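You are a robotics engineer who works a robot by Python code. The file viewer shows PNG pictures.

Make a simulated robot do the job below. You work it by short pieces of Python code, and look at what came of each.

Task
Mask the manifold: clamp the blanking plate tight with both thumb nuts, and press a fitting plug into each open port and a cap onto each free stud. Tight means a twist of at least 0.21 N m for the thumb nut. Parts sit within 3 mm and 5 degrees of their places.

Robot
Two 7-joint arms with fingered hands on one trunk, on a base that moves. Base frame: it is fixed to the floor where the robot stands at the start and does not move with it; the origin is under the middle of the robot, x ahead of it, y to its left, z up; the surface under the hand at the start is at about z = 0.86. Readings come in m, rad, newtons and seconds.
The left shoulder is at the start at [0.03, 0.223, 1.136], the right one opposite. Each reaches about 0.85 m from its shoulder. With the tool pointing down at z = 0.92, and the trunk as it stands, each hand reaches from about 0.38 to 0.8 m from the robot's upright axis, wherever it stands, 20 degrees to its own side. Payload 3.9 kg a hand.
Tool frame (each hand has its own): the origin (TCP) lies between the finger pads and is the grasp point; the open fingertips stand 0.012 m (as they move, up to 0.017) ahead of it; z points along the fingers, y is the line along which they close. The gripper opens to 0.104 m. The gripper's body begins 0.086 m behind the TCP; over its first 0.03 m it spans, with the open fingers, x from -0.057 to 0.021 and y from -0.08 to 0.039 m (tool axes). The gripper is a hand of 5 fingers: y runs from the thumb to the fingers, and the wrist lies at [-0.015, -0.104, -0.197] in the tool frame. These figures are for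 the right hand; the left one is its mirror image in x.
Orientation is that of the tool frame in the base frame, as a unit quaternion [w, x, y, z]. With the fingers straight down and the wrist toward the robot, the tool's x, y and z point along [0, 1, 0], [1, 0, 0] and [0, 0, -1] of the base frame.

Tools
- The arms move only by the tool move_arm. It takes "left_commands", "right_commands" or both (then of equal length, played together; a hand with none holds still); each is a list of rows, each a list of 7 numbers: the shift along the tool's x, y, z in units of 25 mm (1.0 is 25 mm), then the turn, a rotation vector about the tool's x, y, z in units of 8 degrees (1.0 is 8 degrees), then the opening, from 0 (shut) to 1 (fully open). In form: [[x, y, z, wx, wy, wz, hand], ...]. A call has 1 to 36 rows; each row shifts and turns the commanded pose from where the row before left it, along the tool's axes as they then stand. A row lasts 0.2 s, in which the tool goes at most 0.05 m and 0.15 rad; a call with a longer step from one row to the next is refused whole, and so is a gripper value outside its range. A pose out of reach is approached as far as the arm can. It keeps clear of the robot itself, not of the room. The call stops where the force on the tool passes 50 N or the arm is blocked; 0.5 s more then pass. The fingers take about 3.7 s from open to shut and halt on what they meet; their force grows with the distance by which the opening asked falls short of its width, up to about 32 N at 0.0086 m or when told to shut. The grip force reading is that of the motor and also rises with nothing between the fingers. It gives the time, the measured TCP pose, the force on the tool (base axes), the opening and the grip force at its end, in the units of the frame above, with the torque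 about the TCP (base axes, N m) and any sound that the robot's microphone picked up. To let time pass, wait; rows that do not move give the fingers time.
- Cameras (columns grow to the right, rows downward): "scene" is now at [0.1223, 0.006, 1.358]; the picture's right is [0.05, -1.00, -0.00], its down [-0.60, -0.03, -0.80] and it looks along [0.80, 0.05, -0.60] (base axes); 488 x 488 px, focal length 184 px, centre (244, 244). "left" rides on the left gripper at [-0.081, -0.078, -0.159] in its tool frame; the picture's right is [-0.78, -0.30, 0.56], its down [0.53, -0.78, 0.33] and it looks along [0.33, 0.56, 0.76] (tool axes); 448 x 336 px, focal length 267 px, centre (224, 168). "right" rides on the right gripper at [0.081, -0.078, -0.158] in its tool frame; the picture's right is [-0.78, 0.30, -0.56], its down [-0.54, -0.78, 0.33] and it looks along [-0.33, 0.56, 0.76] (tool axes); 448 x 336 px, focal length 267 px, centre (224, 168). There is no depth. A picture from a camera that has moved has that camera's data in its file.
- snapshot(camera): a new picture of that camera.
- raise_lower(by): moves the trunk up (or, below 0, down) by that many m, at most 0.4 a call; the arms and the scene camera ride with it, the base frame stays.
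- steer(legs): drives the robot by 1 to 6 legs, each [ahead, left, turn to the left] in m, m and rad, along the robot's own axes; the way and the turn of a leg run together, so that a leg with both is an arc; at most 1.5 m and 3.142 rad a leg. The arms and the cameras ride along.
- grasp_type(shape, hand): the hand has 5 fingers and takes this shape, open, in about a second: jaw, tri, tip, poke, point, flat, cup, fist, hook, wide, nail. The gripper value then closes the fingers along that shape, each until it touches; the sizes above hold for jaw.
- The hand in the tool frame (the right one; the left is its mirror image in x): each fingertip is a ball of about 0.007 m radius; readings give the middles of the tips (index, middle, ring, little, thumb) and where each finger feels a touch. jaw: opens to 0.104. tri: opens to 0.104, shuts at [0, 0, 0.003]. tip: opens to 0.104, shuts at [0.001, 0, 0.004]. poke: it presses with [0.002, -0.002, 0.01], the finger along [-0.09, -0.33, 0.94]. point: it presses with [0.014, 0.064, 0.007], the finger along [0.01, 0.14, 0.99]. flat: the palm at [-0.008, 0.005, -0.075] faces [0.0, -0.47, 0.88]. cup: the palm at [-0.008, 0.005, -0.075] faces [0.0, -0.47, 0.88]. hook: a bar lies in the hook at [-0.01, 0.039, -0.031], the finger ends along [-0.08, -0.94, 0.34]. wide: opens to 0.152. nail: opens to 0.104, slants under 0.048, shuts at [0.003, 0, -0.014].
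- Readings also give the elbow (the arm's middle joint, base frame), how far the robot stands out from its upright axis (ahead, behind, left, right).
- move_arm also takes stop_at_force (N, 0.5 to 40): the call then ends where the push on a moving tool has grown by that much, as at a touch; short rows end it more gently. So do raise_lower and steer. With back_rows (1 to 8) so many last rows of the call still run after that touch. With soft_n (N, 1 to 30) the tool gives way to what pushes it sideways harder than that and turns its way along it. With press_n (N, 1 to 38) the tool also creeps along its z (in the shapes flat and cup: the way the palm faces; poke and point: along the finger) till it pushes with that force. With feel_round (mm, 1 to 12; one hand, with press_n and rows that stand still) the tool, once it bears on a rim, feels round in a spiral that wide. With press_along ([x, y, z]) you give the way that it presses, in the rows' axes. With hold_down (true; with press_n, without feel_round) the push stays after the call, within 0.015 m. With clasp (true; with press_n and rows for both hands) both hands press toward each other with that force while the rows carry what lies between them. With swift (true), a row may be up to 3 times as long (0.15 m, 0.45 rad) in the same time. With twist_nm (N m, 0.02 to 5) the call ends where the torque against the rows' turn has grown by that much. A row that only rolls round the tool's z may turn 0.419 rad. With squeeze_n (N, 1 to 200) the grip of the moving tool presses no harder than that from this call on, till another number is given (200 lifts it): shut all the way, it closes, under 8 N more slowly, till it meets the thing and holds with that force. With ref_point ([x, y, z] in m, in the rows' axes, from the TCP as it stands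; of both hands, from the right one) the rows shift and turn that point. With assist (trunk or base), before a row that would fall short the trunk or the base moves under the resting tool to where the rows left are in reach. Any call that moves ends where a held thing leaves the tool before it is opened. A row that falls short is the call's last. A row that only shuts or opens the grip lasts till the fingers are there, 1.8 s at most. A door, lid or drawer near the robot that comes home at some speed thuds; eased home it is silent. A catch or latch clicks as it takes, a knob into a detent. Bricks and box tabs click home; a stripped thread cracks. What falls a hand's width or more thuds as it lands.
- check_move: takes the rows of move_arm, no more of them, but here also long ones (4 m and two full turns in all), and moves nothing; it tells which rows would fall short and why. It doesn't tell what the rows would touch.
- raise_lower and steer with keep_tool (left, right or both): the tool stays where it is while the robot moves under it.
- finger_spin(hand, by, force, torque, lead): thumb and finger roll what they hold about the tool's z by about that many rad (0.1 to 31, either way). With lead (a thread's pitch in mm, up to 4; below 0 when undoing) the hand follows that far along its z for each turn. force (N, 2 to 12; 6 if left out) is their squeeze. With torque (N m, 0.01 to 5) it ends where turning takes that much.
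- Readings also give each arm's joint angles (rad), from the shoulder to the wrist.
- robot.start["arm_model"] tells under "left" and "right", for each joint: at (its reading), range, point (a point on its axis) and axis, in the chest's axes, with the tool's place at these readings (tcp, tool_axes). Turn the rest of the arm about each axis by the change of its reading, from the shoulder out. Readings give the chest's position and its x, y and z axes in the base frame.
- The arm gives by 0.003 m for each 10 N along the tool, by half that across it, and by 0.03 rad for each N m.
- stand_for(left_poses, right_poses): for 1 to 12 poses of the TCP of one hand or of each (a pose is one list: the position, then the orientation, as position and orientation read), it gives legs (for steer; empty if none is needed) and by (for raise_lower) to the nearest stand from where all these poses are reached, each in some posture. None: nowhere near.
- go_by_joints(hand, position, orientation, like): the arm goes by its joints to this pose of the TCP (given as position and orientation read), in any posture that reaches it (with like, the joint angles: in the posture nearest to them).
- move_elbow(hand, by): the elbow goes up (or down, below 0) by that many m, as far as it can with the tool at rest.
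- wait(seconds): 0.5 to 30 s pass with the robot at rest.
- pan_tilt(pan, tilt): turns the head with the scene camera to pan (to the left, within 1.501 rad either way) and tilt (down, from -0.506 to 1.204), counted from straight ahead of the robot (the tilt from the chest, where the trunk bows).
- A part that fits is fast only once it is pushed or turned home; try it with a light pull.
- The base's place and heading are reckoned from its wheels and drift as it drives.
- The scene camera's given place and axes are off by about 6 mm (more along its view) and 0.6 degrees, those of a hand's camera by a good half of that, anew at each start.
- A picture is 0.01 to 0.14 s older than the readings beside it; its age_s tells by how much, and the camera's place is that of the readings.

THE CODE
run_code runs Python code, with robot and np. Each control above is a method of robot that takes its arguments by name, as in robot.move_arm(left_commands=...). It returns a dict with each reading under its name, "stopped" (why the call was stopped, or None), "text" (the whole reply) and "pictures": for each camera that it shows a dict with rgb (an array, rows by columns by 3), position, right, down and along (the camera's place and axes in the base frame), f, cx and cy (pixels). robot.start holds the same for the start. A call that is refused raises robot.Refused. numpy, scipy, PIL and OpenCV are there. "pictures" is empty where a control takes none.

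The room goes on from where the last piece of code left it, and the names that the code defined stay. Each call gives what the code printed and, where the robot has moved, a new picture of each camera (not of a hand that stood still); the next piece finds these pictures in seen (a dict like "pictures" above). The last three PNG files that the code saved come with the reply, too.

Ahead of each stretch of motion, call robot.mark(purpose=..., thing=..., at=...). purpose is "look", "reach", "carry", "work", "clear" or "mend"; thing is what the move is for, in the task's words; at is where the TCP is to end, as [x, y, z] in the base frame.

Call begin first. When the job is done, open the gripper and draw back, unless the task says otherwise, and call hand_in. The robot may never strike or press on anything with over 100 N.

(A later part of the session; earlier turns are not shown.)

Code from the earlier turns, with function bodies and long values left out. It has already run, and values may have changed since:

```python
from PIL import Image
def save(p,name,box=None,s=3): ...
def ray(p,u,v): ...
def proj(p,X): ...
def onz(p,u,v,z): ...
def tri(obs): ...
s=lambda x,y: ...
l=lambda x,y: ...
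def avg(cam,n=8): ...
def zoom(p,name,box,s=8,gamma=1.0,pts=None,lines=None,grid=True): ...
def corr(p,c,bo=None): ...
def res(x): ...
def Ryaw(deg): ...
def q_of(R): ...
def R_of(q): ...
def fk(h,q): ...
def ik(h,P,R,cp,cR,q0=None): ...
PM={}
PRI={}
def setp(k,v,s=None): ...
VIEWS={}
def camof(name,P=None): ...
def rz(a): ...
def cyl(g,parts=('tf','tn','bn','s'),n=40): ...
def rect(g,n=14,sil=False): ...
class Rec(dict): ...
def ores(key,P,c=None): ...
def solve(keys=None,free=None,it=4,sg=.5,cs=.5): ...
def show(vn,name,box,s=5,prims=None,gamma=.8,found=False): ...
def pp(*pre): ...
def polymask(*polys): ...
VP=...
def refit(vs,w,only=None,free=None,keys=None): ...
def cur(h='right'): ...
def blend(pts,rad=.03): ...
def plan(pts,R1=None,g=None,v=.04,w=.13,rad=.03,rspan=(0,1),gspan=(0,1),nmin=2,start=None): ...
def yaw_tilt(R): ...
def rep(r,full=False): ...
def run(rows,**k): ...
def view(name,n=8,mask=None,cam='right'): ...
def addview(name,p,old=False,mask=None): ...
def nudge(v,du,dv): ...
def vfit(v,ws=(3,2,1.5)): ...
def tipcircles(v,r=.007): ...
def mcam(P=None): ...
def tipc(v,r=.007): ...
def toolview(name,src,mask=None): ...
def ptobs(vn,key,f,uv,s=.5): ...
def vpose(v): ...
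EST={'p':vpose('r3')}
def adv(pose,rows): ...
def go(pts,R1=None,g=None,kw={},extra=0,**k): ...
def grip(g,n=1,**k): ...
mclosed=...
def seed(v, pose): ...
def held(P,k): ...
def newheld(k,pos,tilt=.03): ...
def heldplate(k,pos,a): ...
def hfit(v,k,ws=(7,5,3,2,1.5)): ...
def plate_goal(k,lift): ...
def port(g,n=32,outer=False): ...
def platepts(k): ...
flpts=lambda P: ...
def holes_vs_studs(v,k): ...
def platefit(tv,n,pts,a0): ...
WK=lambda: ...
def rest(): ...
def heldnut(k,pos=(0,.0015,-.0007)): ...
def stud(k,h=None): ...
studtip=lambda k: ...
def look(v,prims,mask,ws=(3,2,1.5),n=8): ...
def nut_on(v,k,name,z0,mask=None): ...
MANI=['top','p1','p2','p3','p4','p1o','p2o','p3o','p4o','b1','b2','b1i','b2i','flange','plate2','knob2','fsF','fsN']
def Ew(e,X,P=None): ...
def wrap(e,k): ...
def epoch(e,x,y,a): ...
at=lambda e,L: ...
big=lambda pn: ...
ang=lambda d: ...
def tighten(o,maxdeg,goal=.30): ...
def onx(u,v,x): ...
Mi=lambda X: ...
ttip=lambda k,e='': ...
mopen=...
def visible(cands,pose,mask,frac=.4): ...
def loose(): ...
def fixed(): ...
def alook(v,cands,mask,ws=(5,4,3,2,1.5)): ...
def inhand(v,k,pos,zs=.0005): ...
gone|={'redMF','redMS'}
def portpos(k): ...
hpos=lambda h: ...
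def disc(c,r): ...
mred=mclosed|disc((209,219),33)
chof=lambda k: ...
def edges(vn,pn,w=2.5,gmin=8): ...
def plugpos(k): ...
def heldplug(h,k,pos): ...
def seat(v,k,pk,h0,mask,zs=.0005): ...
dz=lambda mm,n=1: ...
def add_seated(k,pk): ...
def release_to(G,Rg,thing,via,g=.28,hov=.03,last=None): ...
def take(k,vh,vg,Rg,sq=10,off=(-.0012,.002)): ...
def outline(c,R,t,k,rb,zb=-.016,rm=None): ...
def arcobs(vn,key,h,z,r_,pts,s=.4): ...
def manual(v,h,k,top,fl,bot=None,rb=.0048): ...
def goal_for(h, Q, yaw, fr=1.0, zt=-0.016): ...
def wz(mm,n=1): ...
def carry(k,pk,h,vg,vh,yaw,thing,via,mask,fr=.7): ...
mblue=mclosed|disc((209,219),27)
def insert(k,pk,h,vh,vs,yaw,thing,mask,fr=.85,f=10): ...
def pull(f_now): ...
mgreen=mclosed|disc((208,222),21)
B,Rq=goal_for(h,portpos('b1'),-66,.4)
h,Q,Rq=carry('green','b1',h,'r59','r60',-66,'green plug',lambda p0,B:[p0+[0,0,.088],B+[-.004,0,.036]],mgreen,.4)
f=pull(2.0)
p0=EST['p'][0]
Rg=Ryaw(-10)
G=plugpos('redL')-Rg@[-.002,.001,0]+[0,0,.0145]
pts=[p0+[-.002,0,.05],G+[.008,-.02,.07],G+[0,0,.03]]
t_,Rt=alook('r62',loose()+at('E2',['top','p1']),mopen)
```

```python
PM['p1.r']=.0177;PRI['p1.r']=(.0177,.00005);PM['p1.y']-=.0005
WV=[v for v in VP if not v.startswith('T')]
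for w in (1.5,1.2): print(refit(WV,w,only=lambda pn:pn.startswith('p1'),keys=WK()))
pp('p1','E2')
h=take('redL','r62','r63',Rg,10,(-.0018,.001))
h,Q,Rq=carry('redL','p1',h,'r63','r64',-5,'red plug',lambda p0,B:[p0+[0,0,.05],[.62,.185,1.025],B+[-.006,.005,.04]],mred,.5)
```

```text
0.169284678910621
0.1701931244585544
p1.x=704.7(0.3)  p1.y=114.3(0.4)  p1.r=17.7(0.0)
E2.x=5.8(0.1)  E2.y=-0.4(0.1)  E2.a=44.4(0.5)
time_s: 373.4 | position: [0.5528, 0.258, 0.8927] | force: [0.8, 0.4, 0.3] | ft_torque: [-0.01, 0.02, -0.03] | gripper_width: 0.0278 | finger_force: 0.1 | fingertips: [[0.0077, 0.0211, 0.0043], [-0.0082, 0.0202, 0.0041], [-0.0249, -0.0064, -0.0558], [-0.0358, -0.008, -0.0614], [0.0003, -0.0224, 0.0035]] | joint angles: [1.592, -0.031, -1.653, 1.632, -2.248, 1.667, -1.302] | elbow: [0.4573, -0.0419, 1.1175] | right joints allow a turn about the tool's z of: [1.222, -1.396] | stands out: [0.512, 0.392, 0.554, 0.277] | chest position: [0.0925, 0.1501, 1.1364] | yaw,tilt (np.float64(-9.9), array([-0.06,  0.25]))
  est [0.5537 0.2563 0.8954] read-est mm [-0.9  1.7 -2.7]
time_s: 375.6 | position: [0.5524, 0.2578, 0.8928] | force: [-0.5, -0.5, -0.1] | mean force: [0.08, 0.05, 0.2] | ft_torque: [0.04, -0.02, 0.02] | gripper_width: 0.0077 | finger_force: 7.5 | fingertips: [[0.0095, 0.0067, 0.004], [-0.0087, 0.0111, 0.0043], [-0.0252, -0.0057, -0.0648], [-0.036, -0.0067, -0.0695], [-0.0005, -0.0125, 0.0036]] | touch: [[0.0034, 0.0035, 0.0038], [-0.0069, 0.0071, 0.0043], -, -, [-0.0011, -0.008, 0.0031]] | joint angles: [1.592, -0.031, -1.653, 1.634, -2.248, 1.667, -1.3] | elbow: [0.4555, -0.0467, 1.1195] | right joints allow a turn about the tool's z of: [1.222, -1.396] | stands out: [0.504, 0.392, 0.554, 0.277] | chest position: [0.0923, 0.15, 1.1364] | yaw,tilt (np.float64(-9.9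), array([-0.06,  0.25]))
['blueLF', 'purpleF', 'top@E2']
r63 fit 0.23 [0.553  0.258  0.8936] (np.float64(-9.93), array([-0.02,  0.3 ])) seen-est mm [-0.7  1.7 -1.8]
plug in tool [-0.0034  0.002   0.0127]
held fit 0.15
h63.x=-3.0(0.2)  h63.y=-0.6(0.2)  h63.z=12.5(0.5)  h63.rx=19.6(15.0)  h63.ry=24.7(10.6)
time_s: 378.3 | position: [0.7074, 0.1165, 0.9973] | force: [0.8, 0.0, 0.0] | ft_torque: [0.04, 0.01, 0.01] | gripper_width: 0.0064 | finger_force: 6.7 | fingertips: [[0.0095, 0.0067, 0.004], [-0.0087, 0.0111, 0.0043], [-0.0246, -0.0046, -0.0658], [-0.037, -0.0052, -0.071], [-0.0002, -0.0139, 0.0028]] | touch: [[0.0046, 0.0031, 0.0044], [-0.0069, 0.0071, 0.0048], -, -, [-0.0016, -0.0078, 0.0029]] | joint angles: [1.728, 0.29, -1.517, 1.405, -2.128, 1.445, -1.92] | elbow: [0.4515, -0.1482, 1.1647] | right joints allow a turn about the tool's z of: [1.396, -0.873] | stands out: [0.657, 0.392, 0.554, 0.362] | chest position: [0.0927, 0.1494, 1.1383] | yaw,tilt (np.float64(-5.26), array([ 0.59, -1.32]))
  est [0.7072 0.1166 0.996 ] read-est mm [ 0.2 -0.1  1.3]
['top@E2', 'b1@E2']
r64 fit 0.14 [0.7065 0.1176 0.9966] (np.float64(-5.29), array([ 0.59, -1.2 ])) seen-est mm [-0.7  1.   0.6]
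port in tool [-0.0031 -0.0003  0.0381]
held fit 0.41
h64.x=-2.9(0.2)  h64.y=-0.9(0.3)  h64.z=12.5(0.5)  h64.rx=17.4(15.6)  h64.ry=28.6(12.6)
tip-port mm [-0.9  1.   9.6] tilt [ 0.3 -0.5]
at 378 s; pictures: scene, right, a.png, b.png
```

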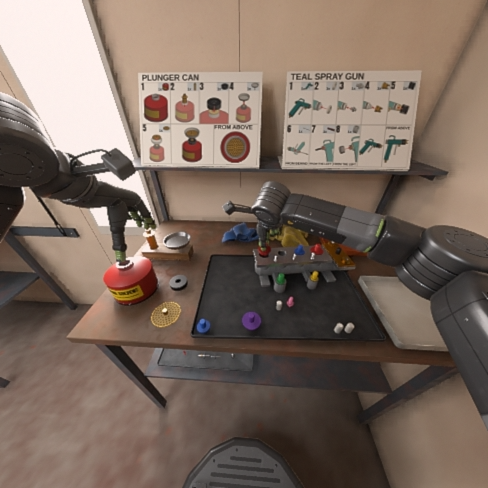

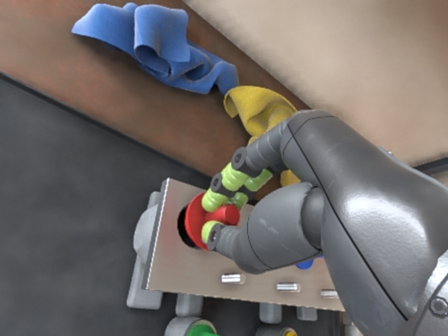

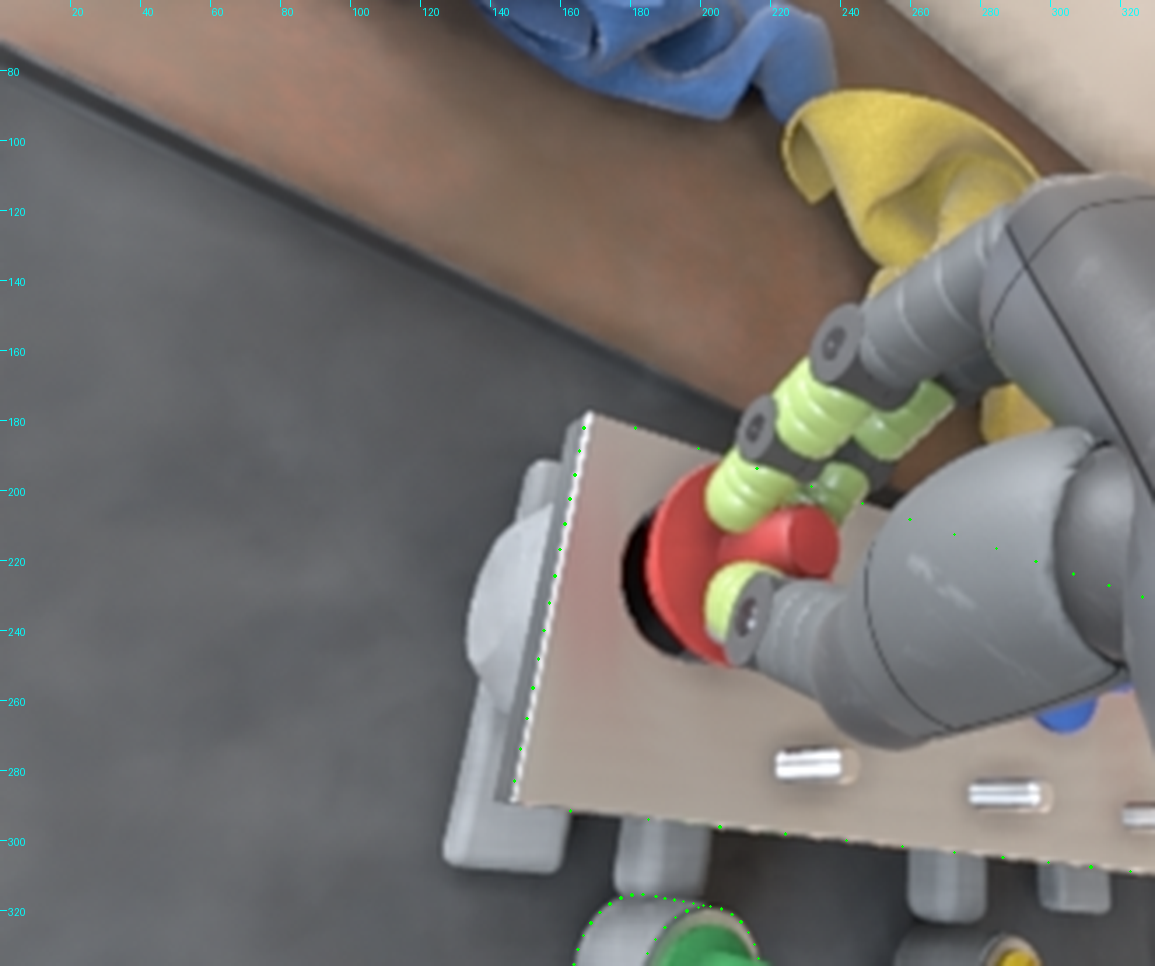

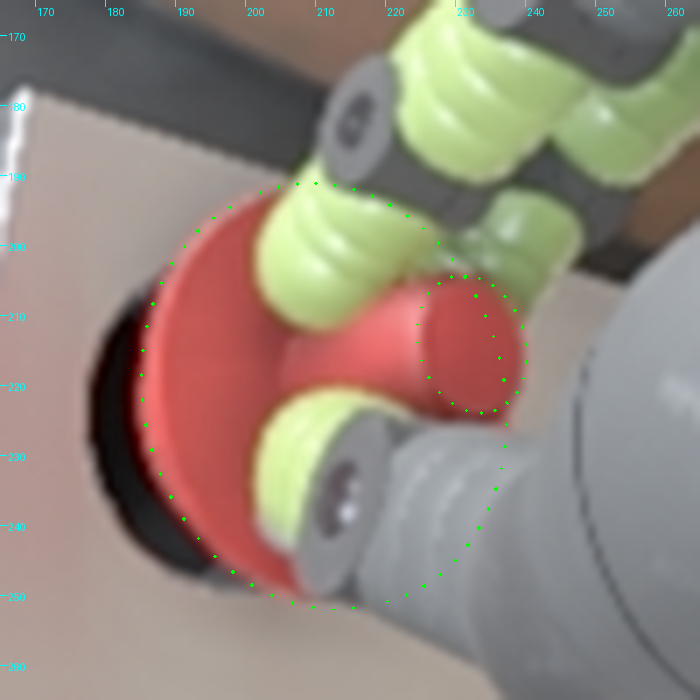

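```python
r=insert('redL','p1',h,'r64','r65',-5,'red plug',mred,fr=.7)
```

```text
time_s: 381.9 | position: [0.7073, 0.1165, 0.9735] | force: [-2.9, 1.1, 2.1] | ft_torque: [-0.05, 0.02, -0.02] | gripper_width: 0.0075 | finger_force: 10.3 | fingertips: [[0.0077, 0.005, 0.0032], [-0.0087, 0.0111, 0.0043], [-0.0246, -0.0046, -0.0658], [-0.037, -0.0052, -0.071], [-0.0002, -0.0139, 0.0028]] | touch: [[0.0037, 0.0016, 0.0032], [-0.0065, 0.0061, 0.0037], -, -, [-0.0018, -0.0094, 0.0029]] | joint angles: [1.693, 0.297, -1.539, 1.41, -2.155, 1.405, -1.909] | elbow: [0.4507, -0.1492, 1.1516] | right joints allow a turn about the tool's z of: [1.396, -0.873] | stands out: [0.658, 0.392, 0.554, 0.363] | chest position: [0.0899, 0.1502, 1.1383] | heard: snap | stopped in row 15 (right hand): the force on the tool changed by as much as was asked; the commanded pose now lies on the row's line, as far along as the tool got | yaw,tilt (np.float64(-4.61), array([ 0.76, -1.17]))
['top@E2']
r65 fit 0.13 [0.7075 0.1171 0.9737] (np.float64(-4.69), array([ 0.87, -1.09])) seen-est mm [0.2 0.6 0.2]
port in tool [-0.0032 -0.0012  0.0152]
at 382 s; pictures: scene, right, b.png
```

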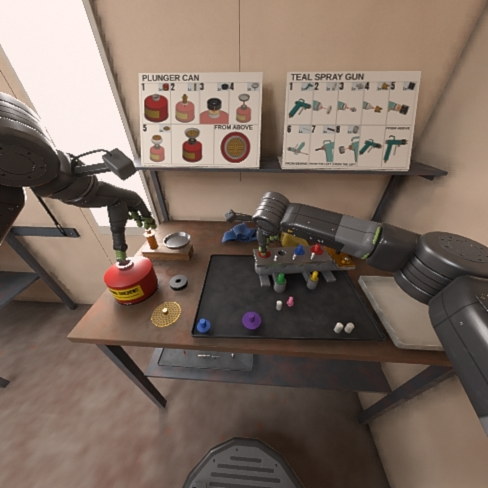

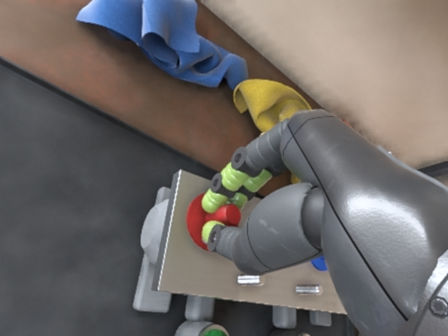

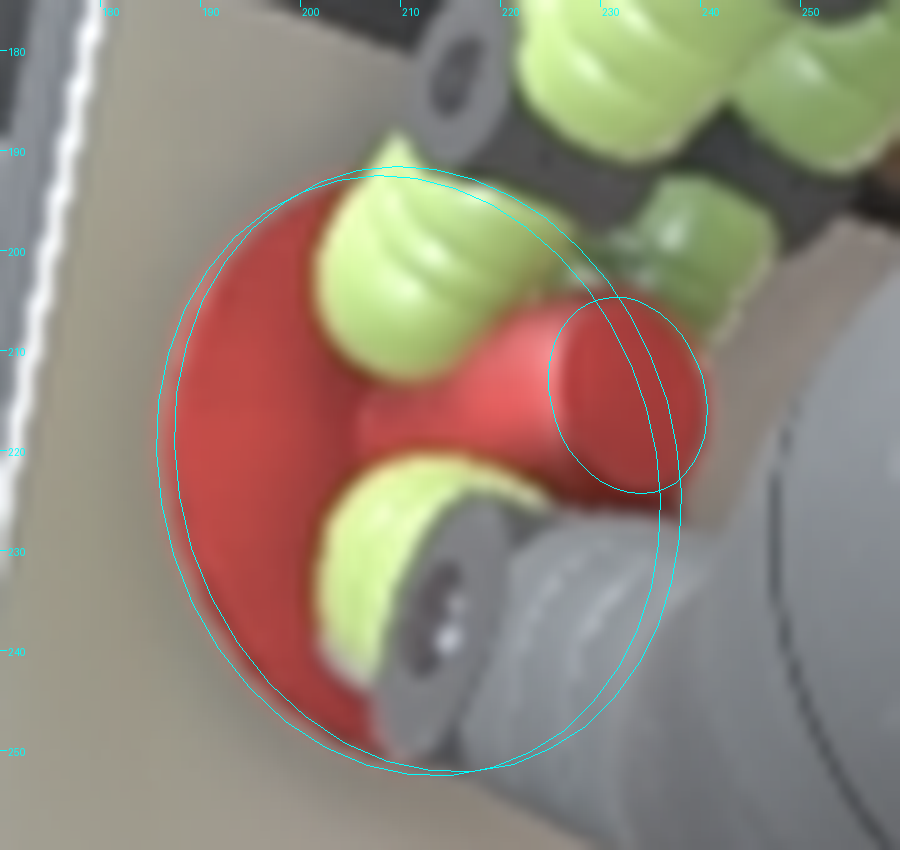

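```python
f=pull(1.2);assert f<-1.2
add_seated('redL','p1')
EST['p']=(vpose('r65')[0]+[0,0,.002],vpose('r65')[1]);p0=EST['p'][0]
Rg=Ryaw(15);G=plugpos('blueL')-Rg@[-.0018,.001,0]+[0,0,.0145]
via=[p0+[0,0,.052],np.array([.62,.18,1.015]),G+[.008,-.006,.062]]
print(robot.check_move(right_commands=plan(via+[G],Rg,.27,start=EST['p'],v=.03))['text'])
release_to(G,Rg,'blue plug',via,g=.27,last='red plug')
t_,Rt=alook('r66',loose()+at('E2',['top','in_p1']),mopen);print('plug in tool',Rt.T@(plugpos('blueL')-t_))
show('r66','a.png',(0,0,448,336),3,VP['r66']+['blueLS'])
```

```text
time_s: 383.1 | position: [0.7076, 0.1163, 0.9735] | force: [-2.6, 2.0, -3.1] | mean force: [-2.96, 2.43, -3.11] | ft_torque: [-0.01, -0.01, -0.02] | gripper_width: 0.007 | finger_force: 9.8 | fingertips: [[0.0077, 0.005, 0.0032], [-0.0087, 0.0111, 0.0043], [-0.0246, -0.0046, -0.0658], [-0.037, -0.0052, -0.071], [-0.0002, -0.0139, 0.0028]] | touch: [[0.0042, 0.002, 0.0026], [-0.0055, 0.0062, 0.0039], -, -, [-0.0025, -0.0086, 0.0032]] | joint angles: [1.696, 0.297, -1.538, 1.412, -2.152, 1.408, -1.909] | elbow: [0.4504, -0.1486, 1.1553] | right joints allow a turn about the tool's z of: [1.396, -0.698] | stands out: [0.658, 0.392, 0.554, 0.363] | chest position: [0.0922, 0.1498, 1.1373] | yaw,tilt (np.float64(-4.61), array([ 0.69, -1.08]))
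pull force -3.11 rise mm 0.0
every row is in reach
right fingertips at the last pose, as now bent (base frame): [[0.485, 0.289, 0.895], [0.495, 0.274, 0.894], [0.484, 0.255, 0.964], [0.487, 0.243, 0.969], [0.469, 0.277, 0.895]]
time_s: 385.3 | position: [0.7078, 0.1162, 0.9734] | force: [-0.7, 0.4, 1.2] | mean force: [-0.33, 0.31, -0.27] | ft_torque: [0.02, 0.01, -0.02] | gripper_width: 0.0283 | finger_force: 0.0 | fingertips: [[0.009, 0.0212, 0.0044], [-0.009, 0.0208, 0.0041], [-0.0257, -0.0069, -0.0565], [-0.0368, -0.0085, -0.0631], [0.0004, -0.0224, 0.0033]] | joint angles: [1.696, 0.297, -1.539, 1.414, -2.155, 1.408, -1.906] | elbow: [0.4504, -0.1486, 1.1553] | right joints allow a turn about the tool's z of: [1.396, -0.873] | stands out: [0.667, 0.392, 0.554, 0.363] | chest position: [0.0923, 0.1494, 1.1373] | yaw,tilt (np.float64(-4.61), array([ 0.76, -1.17]))
time_s: 388.5 | position: [0.4819, 0.2808, 0.9295] | force: [0.6, 0.2, -0.6] | ft_torque: [-0.02, 0.01, 0.01] | gripper_width: 0.0283 | finger_force: 0.2 | fingertips: [[0.009, 0.0212, 0.0044], [-0.009, 0.0214, 0.0035], [-0.0257, -0.0069, -0.0565], [-0.035, -0.0079, -0.0622], [0.0004, -0.0224, 0.0033]] | joint angles: [1.644, 0.009, -1.606, 1.887, -2.222, 1.571, -1.51] | elbow: [0.4588, -0.0563, 1.1359] | right joints allow a turn about the tool's z of: [1.396, -1.047] | stands out: [0.503, 0.391, 0.554, 0.277] | chest position: [0.0906, 0.1498, 1.1394] | yaw,tilt (np.float64(14.95), array([-0.16, -0.02]))
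  est [0.4809 0.2811 0.9254] read-est mm [ 1.  -0.3  4.1]
['blueLF', 'purpleF', 'top@E2']
r66 fit 0.12 [0.4815 0.281  0.9296] (np.float64(14.92), array([-0.32,  0.04])) seen-est mm [ 0.6 -0.   4.2]
plug in tool [-0.0017  0.0007  0.0487]
at 389 s; pictures: scene, right, a.png
```

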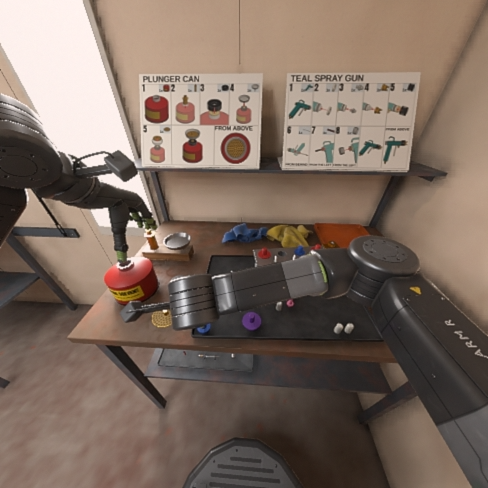

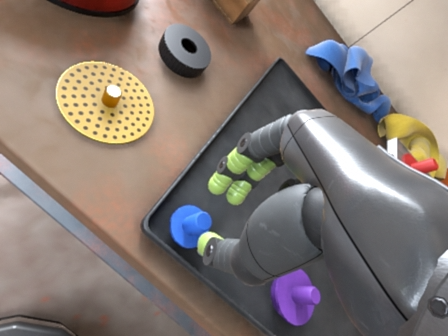

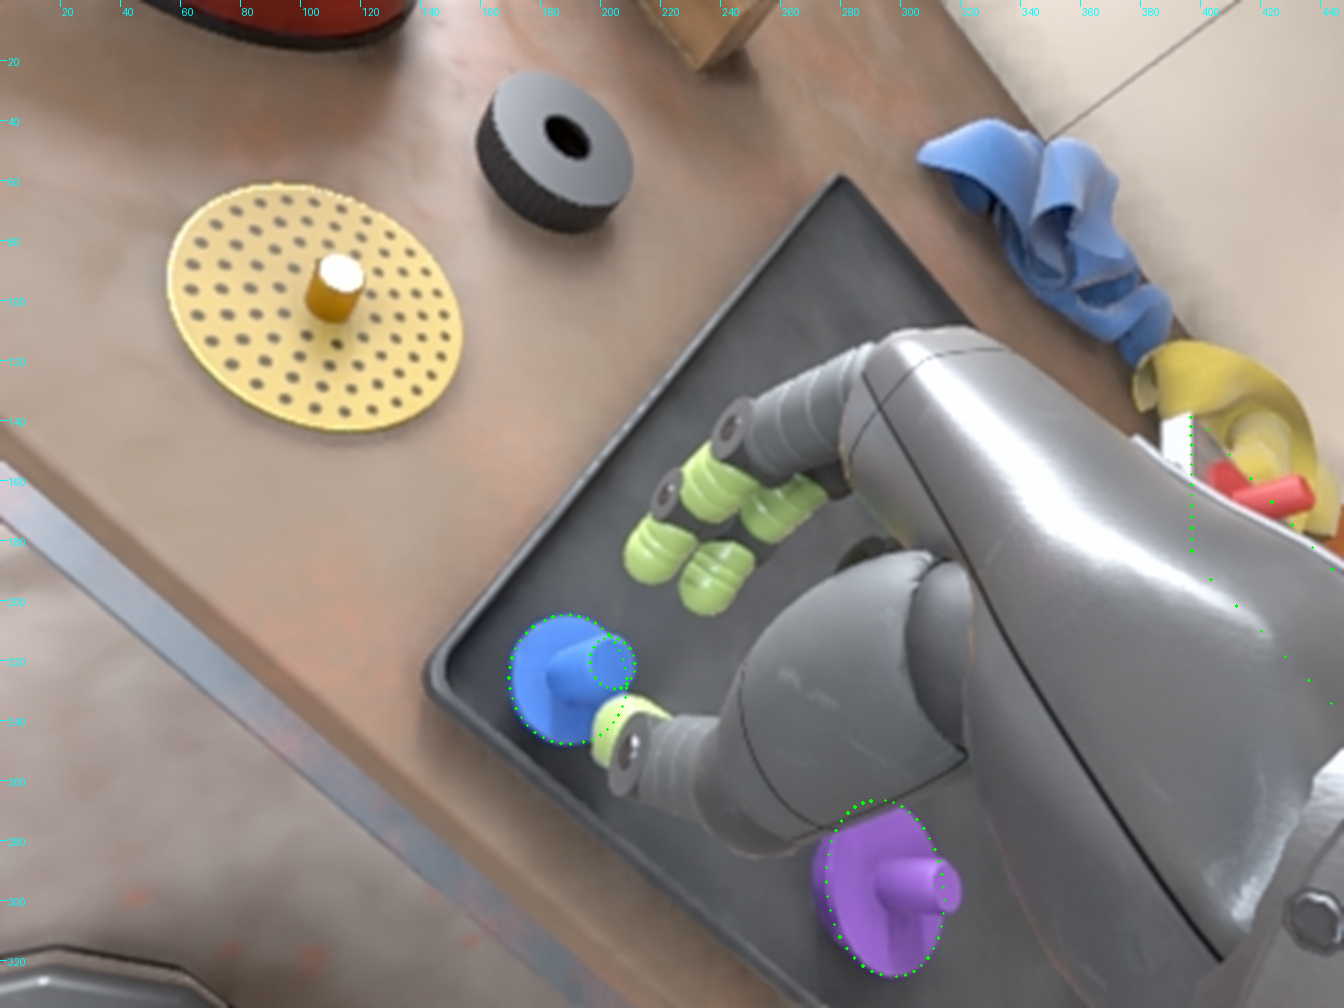

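```python
h=take('blueL','r66','r67',Rg,10,(-.0018,.001))
h,Q,Rq=carry('blueL','p2',h,'r67','r68',0,'blue plug',lambda p0,B:[p0+[0,0,.042],[.60,.13,1.04],B+[-.004,.003,.055]],mblue,.5)
```

```text
time_s: 390.6 | position: [0.4822, 0.2805, 0.893] | force: [-0.2, 0.0, 0.3] | ft_torque: [-0.02, -0.02, -0.01] | gripper_width: 0.0283 | finger_force: 0.0 | fingertips: [[0.009, 0.0212, 0.0044], [-0.009, 0.0214, 0.0035], [-0.0257, -0.0069, -0.0565], [-0.035, -0.0079, -0.0622], [0.0004, -0.0224, 0.0033]] | joint angles: [1.59, 0.009, -1.677, 1.878, -2.295, 1.529, -1.48] | elbow: [0.4555, -0.0559, 1.1172] | right joints allow a turn about the tool's z of: [1.396, -1.047] | stands out: [0.503, 0.391, 0.554, 0.277] | chest position: [0.0905, 0.1497, 1.1394] | yaw,tilt (np.float64(14.95), array([-0.16, -0.02]))
  est [0.4812 0.2811 0.8955] read-est mm [ 1.  -0.6 -2.5]
time_s: 392.7 | position: [0.4822, 0.2805, 0.8931] | force: [-0.2, 0.3, -0.9] | mean force: [-0.01, -0.04, 0.26] | ft_torque: [-0.02, 0.0, -0.04] | gripper_width: 0.0083 | finger_force: 10.0 | fingertips: [[0.0095, 0.0091, 0.0035], [-0.0093, 0.0102, 0.0035], [-0.0247, -0.0065, -0.0628], [-0.0355, -0.0073, -0.0682], [0.0004, -0.0129, 0.0031]] | touch: [[0.0061, 0.006, 0.0033], [-0.0057, 0.0071, 0.0044], -, -, [-0.0007, -0.0068, 0.0032]] | joint angles: [1.59, 0.009, -1.677, 1.878, -2.293, 1.529, -1.48] | elbow: [0.4555, -0.0559, 1.1172] | right joints allow a turn about the tool's z of: [1.396, -1.047] | stands out: [0.503, 0.391, 0.554, 0.277] | chest position: [0.0905, 0.1498, 1.1394] | yaw,tilt (np.float64(14.95), array([-0.16, -0.02]))
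['purpleF', 'top@E2']
r67 fit 0.13 [0.4816 0.2798 0.8931] (np.float64(15.01), array([-0.3 , -0.01])) seen-est mm [ 0.4 -1.3 -2.4]
plug in tool [-0.0004  0.001   0.0121]
held fit 0.15
h67.x=-0.4(0.2)  h67.y=0.1(0.3)  h67.z=12.1(0.5)  h67.rx=47.4(13.1)  h67.ry=28.5(10.0)
time_s: 396.4 | position: [0.7178, 0.0517, 0.9989] | force: [-0.1, -0.8, -0.5] | ft_torque: [0.0, 0.02, 0.0] | gripper_width: 0.0083 | finger_force: 9.4 | fingertips: [[0.0095, 0.0091, 0.0035], [-0.0093, 0.0102, 0.0035], [-0.0249, -0.0048, -0.0651], [-0.0371, -0.0044, -0.0703], [0.0004, -0.0129, 0.0031]] | touch: [[0.0056, 0.0057, 0.0036], [-0.0058, 0.0071, 0.004], -, -, [-0.0013, -0.0067, 0.0033]] | joint angles: [1.723, 0.476, -1.51, 1.491, -2.101, 1.333, -2.082] | elbow: [0.4297, -0.2058, 1.1582] | right joints allow a turn about the tool's z of: [1.571, -0.698] | stands out: [0.668, 0.392, 0.554, 0.423] | chest position: [0.0923, 0.1493, 1.1376] | yaw,tilt (np.float64(0.02), array([ 2.11, -0.97]))
  est [0.7165 0.0528 0.9958] read-est mm [ 1.3 -1.1  3.1]
['top@E2', 'b1@E2', 'plate2@E2', 'in_b1@E2', 'in_p1@E2']
r68 fit 0.32 [0.7167 0.0531 0.9988] (np.float64(0.2), array([ 1.96, -0.85])) seen-est mm [0.1 0.2 3. ]
port in tool [ 0.     -0.0015  0.0401]
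held fit 0.15
h68.x=-0.5(0.2)  h68.y=-0.2(0.3)  h68.z=12.1(0.5)  h68.rx=58.6(14.3)  h68.ry=25.5(9.9)
tip-port mm [-0.1  0.1 12. ] tilt [ 1.4 -0.6]
at 396 s; pictures: scene, right, a.png, b.png
```

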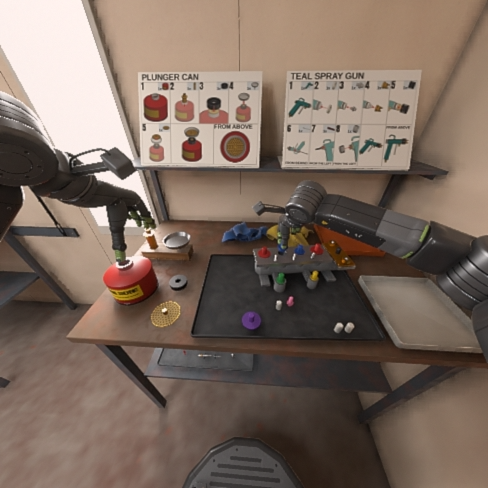

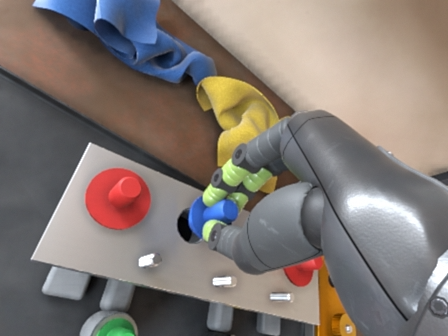

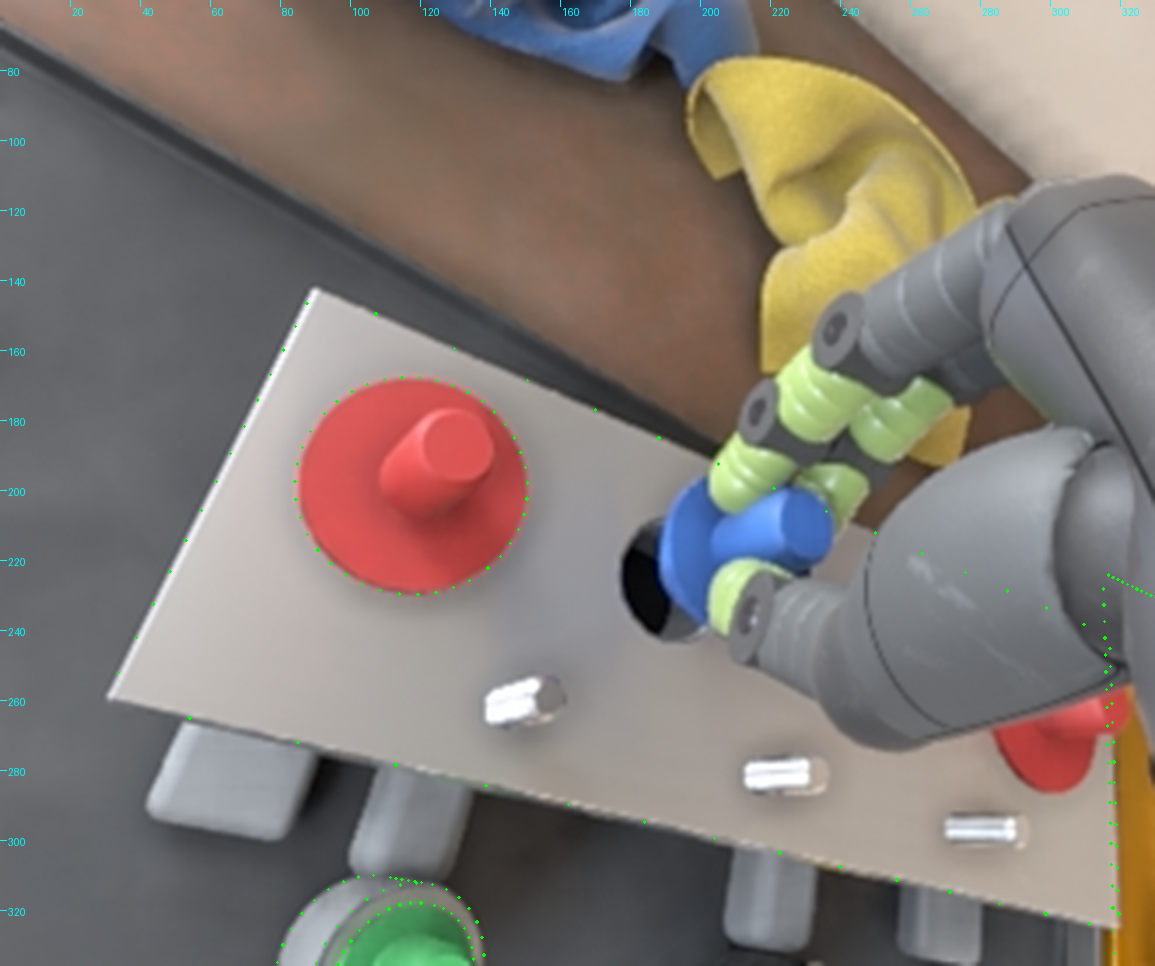

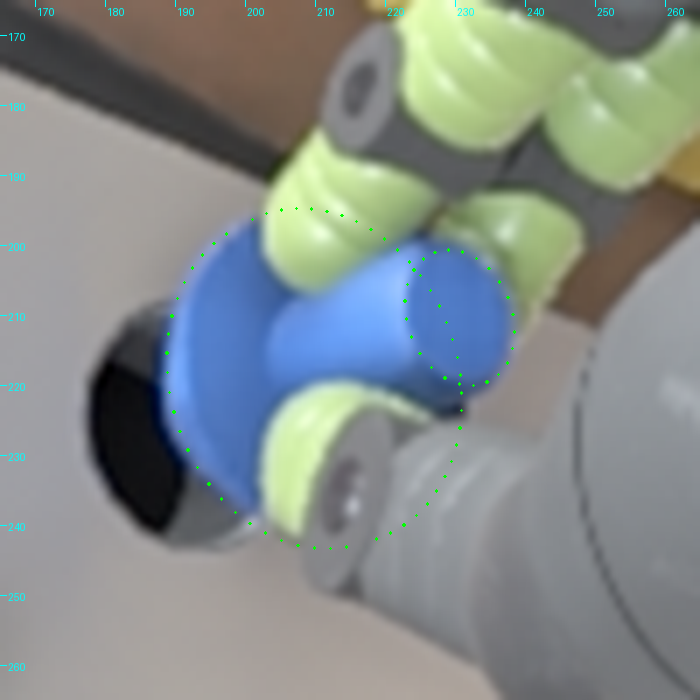

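```python
r=insert('blueL','p2',h,'r68','r69',0,'blue plug',mblue,fr=.7)
ims=[]
for v,e,k in (('r68','E2','t1'),('r68','E2','t2'),('r68','E2','t3'),('r61','E2','t1'),('r61','E2','t2'),('r52','E2','t2'),('r52','E2','t3'),('r56','E2','t1'),('r47','E2','t2'),('r47','E2','t3'),('r49','E2','t3'),('r58','E2','t1')):
    u=proj(camof(v),ttip(k,e)(PM)-[0,0,.01]).astype(int)
    ims.append(show(v,'c.png',(u[0]-20,u[1]-20,u[0]+20,u[1]+20),8,[k+('@'+e if e else '')]))
W=Image.new('RGB',(320*4,320*3));[W.paste(im,(320*(i%4),320*(i//4))) for i,im in enumerate(ims)];W.save('c.png')
```

```text
time_s: 399.9 | position: [0.7175, 0.0531, 0.9737] | force: [0.8, 0.2, 2.1] | ft_torque: [0.02, 0.02, 0.0] | gripper_width: 0.0077 | finger_force: 10.3 | fingertips: [[0.0095, 0.0091, 0.0035], [-0.0093, 0.0103, 0.0041], [-0.0239, -0.0037, -0.0645], [-0.037, -0.0043, -0.0706], [0.0007, -0.0121, 0.0029]] | touch: [[0.0062, 0.0063, 0.0042], [-0.0053, 0.0072, 0.0042], -, -, [0.0, -0.0074, 0.0048]] | joint angles: [1.684, 0.483, -1.529, 1.508, -2.138, 1.304, -2.053] | elbow: [0.4298, -0.2074, 1.1481] | right joints allow a turn about the tool's z of: [1.745, -0.698] | stands out: [0.666, 0.392, 0.554, 0.424] | chest position: [0.0924, 0.1494, 1.1375] | heard: snap | stopped in row 15 (right hand): the force on the tool changed by as much as was asked; the commanded pose now lies on the row's line, as far along as the tool got | yaw,tilt (np.float64(0.02), array([ 2.11, -0.97]))
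['top@E2', 'b1@E2', 'in_p1@E2']
r69 fit 0.25 [0.7151 0.0531 0.974 ] (np.float64(0.14), array([ 2.05, -0.86])) seen-est mm [-2.4 -0.   0.3]
port in tool [-0.0004  0.0009  0.0154]
at 400 s; pictures: scene, right, b.png, c.png
```

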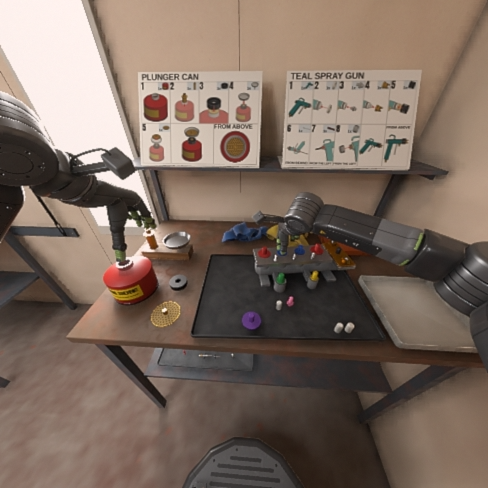

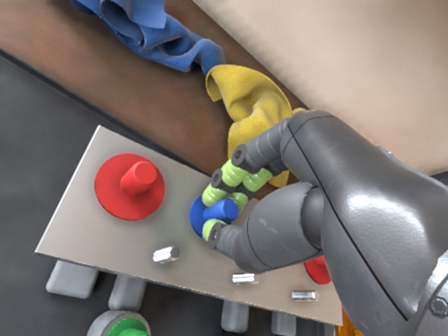

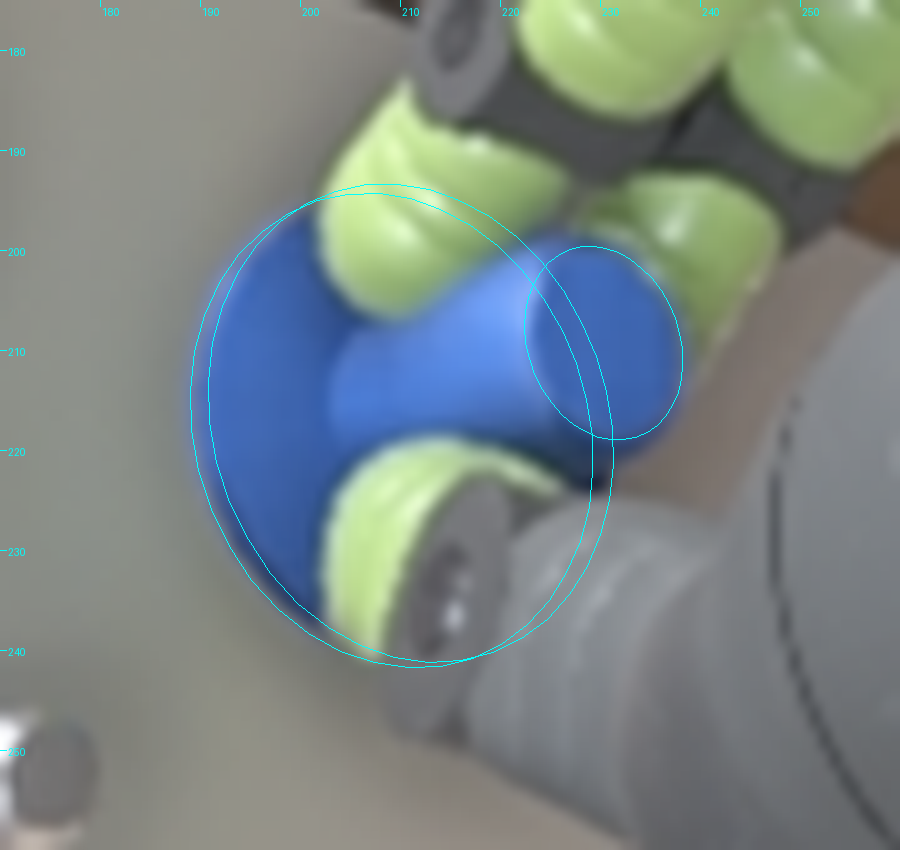

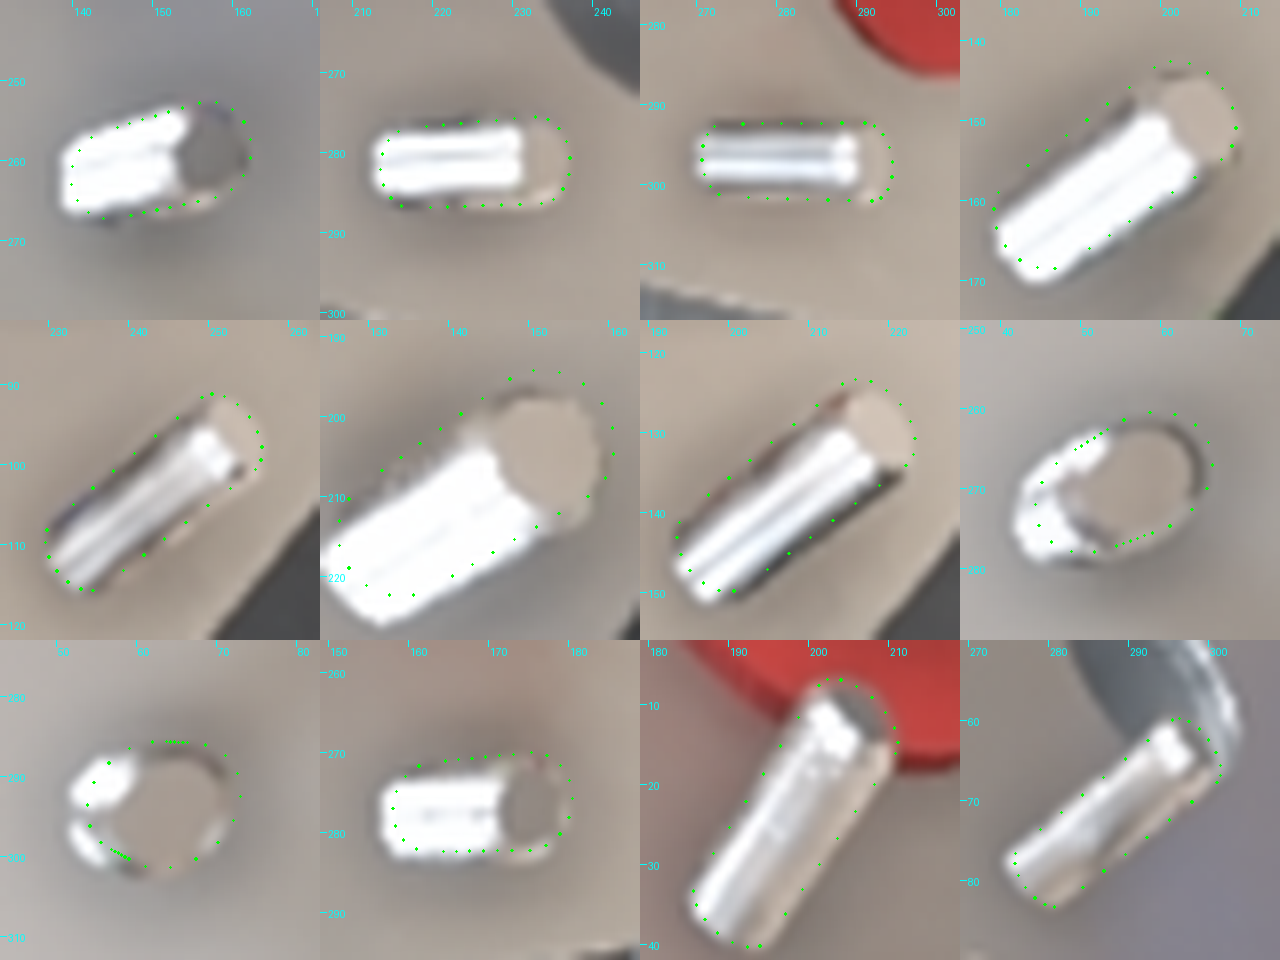

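```python
import inspect
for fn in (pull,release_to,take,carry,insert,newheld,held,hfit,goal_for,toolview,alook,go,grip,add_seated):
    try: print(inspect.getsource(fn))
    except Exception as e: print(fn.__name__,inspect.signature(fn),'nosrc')
f=pull(2.1); print(f)
```

```text
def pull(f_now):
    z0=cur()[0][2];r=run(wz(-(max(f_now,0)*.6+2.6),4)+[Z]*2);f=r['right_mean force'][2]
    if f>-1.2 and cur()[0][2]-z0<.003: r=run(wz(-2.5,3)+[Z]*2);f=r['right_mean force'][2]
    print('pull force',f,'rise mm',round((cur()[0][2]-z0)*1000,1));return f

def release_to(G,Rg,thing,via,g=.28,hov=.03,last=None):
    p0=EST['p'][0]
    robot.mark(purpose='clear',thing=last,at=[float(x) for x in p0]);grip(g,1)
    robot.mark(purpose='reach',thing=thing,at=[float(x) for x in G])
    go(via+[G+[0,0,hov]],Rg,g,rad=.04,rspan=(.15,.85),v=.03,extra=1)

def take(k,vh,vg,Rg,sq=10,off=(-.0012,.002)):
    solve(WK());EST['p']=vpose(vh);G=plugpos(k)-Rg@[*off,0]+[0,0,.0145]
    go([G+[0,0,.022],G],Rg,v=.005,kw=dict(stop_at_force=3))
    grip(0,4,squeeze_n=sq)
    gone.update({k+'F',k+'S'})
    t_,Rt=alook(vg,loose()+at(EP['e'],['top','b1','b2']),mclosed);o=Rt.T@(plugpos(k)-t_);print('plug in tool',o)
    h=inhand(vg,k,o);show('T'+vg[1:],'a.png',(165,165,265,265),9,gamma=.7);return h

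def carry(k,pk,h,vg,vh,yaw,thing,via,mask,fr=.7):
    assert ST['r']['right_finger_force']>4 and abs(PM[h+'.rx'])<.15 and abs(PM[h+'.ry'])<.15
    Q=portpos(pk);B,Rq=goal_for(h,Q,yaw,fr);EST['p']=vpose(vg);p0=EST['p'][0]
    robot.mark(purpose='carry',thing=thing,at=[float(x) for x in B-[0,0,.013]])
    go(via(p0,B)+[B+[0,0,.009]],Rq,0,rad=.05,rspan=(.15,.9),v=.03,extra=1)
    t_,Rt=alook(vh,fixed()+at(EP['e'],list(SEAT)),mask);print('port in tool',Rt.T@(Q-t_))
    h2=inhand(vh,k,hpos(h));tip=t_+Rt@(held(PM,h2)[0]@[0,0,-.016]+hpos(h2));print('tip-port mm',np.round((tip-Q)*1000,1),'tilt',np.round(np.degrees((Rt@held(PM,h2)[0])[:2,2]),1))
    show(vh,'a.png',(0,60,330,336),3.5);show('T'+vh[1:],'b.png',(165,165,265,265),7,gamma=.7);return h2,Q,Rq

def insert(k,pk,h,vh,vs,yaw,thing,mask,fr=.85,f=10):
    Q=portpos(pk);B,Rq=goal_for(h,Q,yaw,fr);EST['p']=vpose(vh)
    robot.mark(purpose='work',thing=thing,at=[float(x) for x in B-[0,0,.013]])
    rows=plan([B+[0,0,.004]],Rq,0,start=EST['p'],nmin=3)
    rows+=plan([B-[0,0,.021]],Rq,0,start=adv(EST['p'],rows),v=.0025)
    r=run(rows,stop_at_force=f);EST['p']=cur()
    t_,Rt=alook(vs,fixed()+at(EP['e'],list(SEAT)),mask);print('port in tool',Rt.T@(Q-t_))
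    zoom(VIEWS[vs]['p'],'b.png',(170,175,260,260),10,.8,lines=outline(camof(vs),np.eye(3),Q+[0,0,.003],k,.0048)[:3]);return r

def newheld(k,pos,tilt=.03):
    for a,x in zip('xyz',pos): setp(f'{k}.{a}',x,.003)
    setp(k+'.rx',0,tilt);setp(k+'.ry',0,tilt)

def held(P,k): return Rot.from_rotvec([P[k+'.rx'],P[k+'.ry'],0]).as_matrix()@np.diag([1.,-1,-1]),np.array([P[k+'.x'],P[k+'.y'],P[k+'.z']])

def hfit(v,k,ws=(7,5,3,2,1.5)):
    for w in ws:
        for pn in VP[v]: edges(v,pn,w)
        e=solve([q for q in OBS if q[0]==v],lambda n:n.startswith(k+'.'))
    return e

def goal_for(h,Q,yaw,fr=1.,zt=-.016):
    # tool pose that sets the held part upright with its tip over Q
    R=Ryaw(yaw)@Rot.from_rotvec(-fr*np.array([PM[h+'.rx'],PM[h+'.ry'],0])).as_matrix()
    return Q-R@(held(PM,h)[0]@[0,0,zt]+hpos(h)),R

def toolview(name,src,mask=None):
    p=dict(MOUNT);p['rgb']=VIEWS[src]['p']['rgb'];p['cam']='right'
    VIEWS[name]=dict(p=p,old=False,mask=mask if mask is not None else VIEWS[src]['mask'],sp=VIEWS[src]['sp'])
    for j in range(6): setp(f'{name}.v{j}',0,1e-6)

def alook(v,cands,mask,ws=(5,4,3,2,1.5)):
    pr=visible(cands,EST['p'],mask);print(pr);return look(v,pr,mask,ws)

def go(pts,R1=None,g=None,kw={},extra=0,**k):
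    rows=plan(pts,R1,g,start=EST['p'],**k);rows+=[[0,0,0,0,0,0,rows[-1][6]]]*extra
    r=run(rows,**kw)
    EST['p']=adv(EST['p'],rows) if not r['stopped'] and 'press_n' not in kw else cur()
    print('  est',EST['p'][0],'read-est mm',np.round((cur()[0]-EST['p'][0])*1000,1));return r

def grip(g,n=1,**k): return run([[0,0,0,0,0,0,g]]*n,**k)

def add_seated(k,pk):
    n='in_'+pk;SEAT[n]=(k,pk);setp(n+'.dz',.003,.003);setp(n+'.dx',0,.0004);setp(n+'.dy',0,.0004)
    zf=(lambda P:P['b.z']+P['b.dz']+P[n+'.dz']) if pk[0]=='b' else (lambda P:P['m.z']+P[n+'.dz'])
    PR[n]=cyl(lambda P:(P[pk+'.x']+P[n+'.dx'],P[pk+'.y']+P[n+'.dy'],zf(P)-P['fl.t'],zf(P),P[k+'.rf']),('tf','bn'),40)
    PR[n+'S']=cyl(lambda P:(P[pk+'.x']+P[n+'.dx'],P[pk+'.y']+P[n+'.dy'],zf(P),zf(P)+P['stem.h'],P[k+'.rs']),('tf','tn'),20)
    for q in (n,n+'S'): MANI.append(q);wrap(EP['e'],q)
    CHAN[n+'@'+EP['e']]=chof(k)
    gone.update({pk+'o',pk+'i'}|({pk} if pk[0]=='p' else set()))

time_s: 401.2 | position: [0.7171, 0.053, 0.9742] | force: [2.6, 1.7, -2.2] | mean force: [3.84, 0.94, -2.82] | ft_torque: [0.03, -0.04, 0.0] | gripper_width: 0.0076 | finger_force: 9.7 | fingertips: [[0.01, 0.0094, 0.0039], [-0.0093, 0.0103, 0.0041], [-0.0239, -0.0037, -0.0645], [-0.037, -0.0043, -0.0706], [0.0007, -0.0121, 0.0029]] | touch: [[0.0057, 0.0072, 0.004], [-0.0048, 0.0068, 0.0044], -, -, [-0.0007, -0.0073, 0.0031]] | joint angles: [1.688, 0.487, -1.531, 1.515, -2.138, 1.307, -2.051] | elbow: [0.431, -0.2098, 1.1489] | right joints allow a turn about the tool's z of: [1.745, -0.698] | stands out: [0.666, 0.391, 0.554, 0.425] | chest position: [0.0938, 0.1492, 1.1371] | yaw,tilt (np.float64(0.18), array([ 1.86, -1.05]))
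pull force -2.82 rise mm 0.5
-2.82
at 401 s; pictures: scene
```

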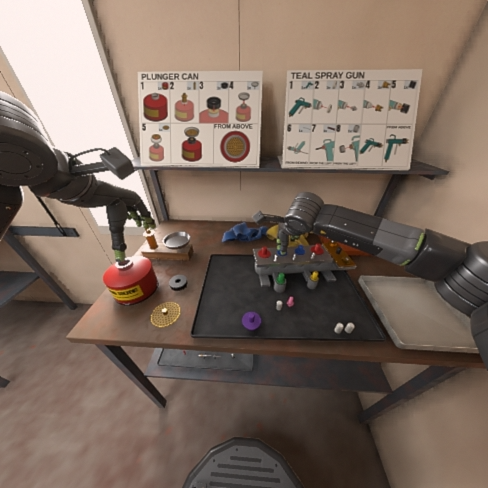

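```python
add_seated('blueL','p2')
pp('cap');pp('t')
print(loose(),fixed(),gone,MANI)
```

```text
cap.z=890.2(0.6)  cap.h=25.6(0.1)  cap.r=7.7(0.0)  capA.x=501.1(0.3)  capA.y=-89.6(0.3)  capB.x=503.8(0.3)  capB.y=-118.8(0.3)  capC.x=562.7(0.3)  capC.y=66.6(0.3)
t1.x=672.5(0.5)  t1.y=78.3(0.6)  t2.x=679.5(0.4)  t2.y=16.7(0.5)  t3.x=687.0(0.4)  t3.y=-45.0(0.8)
['pinkF', 'purpleF', 'capA', 'capB', 'capC'] ['top@E2', 'b1@E2', 'b2@E2', 'plate2@E2', 'knob2@E2', 'nutF@E2', 'nutN@E2'] {'p2i', 'b2o', 'p2o', 'p4', 'nut1i', 'blueLS', 'b1i', 'nut2i', 'yellowF', 'b2i', 'b1o', 'p3o', 'flport', 'nut2', 'plate', 'p1o', 'nut3', 'blueRS', 'p3', 'redMF', 'p1i', 'p3i', 'nut3i', 'redLF', 'nut1', 'hole2', 'blueRF', 'hole1', 'redLS', 'redMS', 'knob', 'p4i', 'greenF', 'p1', 'yellowS', 'p4o', 'blueLF', 'greenS', 'p2'} ['top', 'p1', 'p2', 'p3', 'p4', 'p1o', 'p2o', 'p3o', 'p4o', 'b1', 'b2', 'b1i', 'b2i', 'flange', 'plate2', 'knob2', 'fsF', 'fsN', 'nutF', 'nutN', 't1', 't2', 't3', 'in_p4', 'in_p4S', 'in_b2', 'in_b2S', 'in_p3', 'in_p3S', 'in_b1', 'in_b1S', 'in_p1', 'in_p1S', 'in_p2', 'in_p2S']
at 401 s; pictures: none, as the robot has not moved
```

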